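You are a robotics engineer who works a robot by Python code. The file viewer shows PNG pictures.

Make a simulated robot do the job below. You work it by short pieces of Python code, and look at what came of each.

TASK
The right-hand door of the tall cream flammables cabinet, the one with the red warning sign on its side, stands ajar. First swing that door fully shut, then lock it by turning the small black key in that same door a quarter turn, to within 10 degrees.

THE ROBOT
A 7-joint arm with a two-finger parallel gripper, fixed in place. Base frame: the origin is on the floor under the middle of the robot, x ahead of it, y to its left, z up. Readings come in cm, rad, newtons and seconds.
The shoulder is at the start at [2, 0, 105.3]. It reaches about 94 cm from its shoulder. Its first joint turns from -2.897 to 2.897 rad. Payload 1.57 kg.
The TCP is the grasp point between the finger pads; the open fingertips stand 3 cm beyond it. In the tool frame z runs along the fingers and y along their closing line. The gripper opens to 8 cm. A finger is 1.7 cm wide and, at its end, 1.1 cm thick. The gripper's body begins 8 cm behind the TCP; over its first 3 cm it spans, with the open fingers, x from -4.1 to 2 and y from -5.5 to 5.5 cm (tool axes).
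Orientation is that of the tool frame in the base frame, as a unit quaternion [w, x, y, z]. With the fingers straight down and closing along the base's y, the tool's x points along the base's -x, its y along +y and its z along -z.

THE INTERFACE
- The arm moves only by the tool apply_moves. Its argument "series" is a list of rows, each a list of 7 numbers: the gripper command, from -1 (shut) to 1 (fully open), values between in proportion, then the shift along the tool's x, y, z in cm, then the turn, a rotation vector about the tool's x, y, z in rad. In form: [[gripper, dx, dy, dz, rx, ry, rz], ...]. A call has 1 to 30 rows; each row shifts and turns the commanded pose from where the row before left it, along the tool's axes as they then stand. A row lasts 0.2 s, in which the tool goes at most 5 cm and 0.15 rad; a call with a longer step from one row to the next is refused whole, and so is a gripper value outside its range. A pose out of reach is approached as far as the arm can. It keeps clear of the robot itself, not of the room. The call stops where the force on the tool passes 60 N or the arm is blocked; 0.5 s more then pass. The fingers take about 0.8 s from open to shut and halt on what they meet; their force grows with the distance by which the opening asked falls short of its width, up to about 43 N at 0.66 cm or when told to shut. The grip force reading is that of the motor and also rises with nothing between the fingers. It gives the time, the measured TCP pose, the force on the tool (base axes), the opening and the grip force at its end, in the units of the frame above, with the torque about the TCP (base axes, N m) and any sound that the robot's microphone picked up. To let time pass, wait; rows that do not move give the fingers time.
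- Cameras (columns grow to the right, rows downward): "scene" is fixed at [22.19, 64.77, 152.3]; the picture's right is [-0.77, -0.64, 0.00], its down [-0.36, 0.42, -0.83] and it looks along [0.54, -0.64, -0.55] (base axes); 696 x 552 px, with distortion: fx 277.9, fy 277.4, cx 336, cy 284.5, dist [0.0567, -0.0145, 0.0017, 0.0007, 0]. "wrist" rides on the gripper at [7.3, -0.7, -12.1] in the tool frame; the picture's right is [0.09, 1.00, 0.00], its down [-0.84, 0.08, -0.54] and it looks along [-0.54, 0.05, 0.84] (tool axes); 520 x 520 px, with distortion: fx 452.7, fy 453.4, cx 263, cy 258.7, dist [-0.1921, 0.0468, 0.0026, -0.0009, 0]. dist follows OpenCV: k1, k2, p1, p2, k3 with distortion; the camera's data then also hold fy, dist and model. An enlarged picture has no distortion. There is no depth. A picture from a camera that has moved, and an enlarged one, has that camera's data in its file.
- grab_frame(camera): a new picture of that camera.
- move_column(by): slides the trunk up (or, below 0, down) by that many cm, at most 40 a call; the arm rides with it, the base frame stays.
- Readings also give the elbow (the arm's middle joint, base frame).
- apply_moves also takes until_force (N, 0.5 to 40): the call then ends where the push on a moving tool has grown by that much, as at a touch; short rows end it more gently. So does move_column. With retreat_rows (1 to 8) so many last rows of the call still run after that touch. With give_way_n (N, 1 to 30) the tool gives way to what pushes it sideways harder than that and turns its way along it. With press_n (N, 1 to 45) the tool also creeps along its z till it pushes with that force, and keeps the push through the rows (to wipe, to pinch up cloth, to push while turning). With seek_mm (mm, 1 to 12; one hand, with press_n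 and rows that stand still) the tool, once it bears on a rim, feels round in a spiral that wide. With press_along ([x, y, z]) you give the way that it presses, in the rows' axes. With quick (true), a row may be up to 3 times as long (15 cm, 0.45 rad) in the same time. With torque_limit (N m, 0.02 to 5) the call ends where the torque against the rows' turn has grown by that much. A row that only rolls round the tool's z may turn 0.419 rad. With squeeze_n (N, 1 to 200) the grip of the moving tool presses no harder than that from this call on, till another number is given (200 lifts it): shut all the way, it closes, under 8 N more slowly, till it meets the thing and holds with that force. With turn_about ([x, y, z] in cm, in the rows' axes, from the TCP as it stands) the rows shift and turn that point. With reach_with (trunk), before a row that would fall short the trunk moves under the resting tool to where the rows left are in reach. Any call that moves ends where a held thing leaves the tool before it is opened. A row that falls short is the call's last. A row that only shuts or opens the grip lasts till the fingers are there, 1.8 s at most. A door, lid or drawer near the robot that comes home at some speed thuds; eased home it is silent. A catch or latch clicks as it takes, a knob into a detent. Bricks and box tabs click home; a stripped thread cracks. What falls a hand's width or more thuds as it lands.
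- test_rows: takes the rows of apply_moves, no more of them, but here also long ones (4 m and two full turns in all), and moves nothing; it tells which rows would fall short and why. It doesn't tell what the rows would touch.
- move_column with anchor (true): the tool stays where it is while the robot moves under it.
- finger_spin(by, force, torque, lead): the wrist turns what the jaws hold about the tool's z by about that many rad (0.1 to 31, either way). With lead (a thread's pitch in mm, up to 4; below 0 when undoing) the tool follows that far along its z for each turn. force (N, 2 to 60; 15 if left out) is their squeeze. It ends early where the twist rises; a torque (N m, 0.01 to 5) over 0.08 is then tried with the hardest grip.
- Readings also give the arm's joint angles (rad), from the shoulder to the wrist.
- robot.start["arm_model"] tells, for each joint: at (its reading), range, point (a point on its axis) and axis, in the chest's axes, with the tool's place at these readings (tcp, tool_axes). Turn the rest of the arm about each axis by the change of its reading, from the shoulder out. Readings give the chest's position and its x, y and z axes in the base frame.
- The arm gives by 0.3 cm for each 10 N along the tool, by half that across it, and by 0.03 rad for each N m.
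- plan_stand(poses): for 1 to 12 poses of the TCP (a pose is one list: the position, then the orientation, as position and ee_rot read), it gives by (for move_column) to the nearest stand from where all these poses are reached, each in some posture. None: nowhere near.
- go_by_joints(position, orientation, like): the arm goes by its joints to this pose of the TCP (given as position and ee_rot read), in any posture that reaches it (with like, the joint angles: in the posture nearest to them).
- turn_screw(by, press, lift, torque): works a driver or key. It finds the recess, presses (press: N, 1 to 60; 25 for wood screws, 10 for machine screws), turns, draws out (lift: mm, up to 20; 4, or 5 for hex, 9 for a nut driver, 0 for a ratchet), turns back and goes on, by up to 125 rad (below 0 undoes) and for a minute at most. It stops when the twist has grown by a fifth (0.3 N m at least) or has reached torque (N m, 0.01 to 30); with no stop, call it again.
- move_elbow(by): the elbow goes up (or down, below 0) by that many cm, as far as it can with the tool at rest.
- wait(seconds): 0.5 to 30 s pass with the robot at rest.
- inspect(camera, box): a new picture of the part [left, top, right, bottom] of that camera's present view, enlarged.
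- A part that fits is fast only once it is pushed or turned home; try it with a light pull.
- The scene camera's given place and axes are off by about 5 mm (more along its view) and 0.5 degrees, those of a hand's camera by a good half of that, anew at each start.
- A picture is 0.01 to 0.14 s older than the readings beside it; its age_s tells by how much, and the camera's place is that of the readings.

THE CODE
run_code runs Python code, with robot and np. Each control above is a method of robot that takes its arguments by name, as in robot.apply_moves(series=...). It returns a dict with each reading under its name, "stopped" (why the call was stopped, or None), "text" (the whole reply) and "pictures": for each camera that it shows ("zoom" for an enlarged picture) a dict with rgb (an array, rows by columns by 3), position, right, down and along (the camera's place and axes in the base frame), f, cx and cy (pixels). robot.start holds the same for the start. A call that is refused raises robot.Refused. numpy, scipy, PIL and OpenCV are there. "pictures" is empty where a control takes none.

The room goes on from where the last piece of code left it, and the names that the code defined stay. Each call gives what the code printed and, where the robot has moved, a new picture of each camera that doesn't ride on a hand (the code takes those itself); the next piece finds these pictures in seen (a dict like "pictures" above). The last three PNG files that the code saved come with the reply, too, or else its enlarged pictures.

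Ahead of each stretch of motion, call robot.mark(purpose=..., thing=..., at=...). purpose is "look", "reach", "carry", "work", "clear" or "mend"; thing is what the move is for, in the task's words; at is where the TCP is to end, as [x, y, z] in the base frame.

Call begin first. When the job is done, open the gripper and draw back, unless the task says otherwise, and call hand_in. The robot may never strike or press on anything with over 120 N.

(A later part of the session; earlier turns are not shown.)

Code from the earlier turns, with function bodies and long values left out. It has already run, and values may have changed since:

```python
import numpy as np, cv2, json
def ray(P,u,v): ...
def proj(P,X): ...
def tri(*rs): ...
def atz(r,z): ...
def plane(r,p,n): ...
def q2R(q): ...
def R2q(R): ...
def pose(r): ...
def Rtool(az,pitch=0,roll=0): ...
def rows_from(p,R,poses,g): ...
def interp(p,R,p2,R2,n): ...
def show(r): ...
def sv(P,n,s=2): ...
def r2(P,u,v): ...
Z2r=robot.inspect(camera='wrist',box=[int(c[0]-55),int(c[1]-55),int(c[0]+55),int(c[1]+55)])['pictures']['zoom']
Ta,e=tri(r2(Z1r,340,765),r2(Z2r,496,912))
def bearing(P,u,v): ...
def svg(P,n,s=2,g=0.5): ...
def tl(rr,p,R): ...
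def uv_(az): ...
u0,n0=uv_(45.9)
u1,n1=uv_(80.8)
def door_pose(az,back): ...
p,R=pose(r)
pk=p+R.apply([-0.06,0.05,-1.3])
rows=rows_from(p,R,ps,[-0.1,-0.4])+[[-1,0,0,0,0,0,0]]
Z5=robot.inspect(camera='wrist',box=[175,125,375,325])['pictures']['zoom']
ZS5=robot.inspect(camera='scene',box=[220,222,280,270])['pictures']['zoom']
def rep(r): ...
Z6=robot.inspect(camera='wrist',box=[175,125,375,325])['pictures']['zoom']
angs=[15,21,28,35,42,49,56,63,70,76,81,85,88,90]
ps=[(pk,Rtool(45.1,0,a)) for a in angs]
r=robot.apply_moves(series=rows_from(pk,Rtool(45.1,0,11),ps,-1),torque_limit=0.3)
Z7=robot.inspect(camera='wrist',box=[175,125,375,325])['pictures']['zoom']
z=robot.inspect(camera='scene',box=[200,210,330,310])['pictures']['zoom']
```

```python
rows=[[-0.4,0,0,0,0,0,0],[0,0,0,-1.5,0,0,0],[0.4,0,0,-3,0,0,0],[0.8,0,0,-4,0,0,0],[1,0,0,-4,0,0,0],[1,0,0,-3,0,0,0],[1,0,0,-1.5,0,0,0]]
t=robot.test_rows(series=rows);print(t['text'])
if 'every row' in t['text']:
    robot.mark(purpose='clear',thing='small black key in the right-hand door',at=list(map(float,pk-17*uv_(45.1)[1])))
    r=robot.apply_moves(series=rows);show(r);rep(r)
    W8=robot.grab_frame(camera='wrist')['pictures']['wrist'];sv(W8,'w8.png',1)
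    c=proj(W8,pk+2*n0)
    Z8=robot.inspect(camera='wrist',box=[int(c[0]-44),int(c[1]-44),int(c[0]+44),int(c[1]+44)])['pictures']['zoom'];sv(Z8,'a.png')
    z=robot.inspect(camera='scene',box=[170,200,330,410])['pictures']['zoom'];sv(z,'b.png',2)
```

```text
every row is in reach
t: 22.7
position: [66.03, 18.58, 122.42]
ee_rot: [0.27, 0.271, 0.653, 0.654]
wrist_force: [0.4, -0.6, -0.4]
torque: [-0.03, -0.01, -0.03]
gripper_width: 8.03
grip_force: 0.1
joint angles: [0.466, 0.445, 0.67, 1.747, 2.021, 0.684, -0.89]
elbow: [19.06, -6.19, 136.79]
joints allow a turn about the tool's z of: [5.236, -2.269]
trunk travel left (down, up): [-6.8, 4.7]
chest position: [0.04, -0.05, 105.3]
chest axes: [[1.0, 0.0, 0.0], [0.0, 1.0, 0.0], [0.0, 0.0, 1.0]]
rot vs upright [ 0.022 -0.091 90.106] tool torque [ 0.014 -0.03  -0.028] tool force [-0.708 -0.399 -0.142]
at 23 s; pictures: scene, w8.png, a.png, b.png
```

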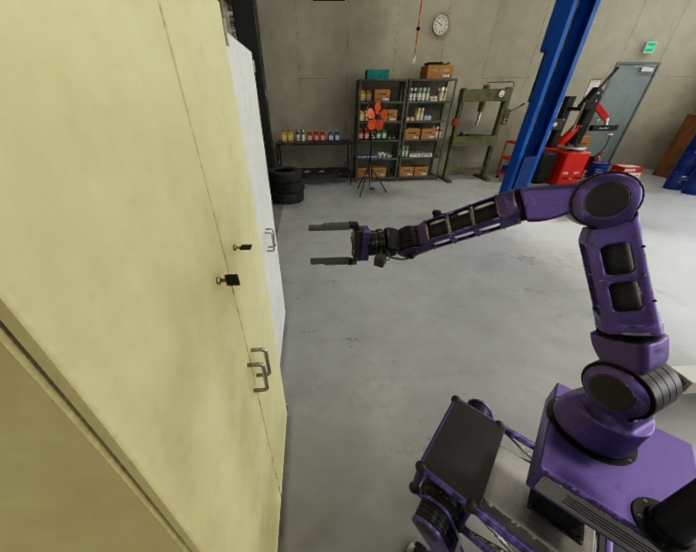

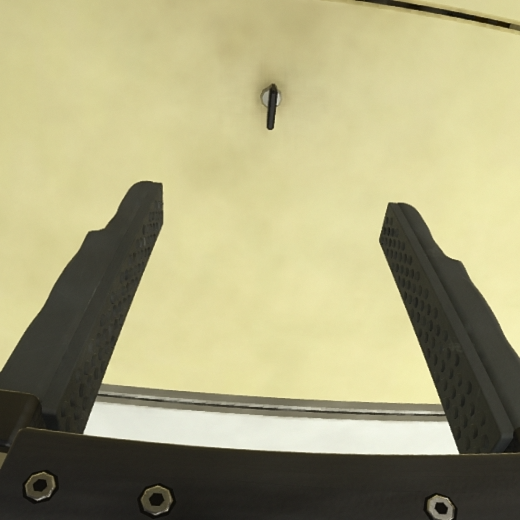

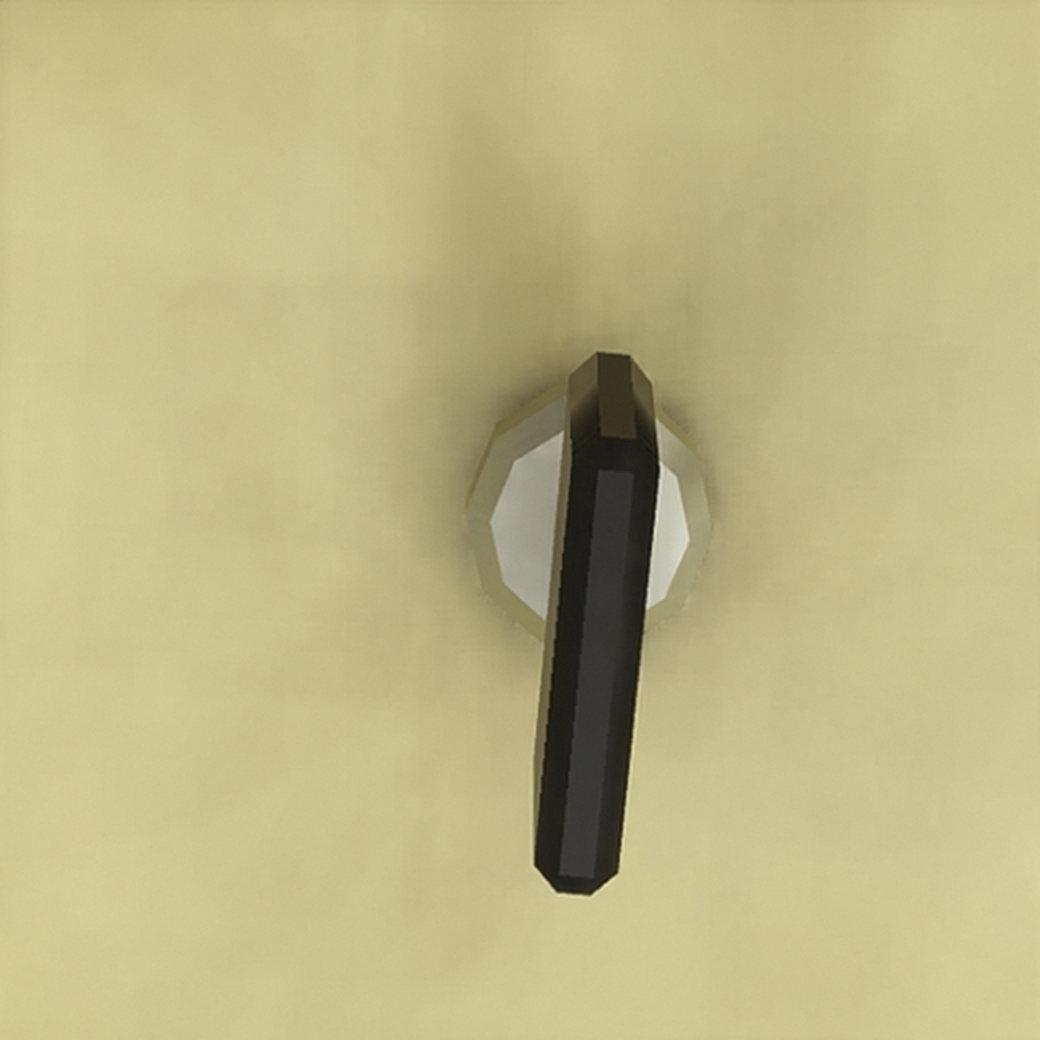

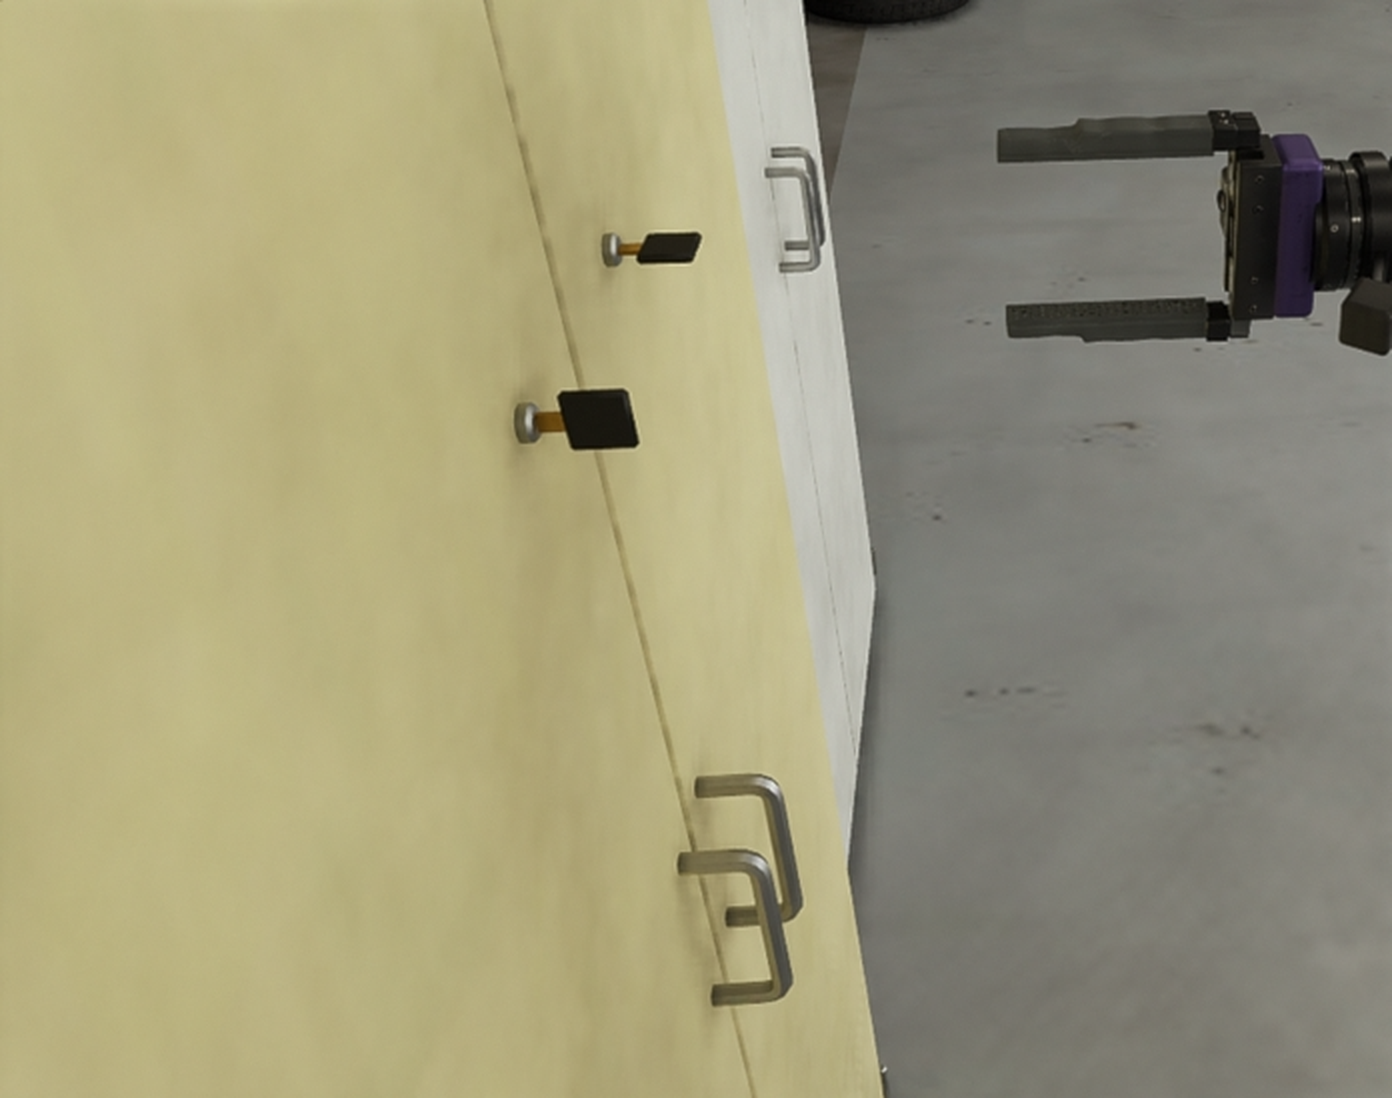

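```python
u,n=uv_(45.1)
A=plane(r2(Z8,615,472),pk,n);B=plane(r2(Z8,578,877),pk,n)
print('now, deg from upright',np.degrees(np.arctan2(-(B-A)@u,(B-A)[2])))
A=plane(r2(Z2r,517,451),Ta,n1);B=plane(r2(Z2r,476,911),Ta,n1)
print('at start',np.degrees(np.arctan2(-(B-A)@u1,(B-A)[2])))
```

```text
now, deg from upright 89.35177080783542
at start -0.13922040683623155
at 23 s; pictures: none, as the robot has not moved
```

Request:
hand_in()

```text
Handed in.
```

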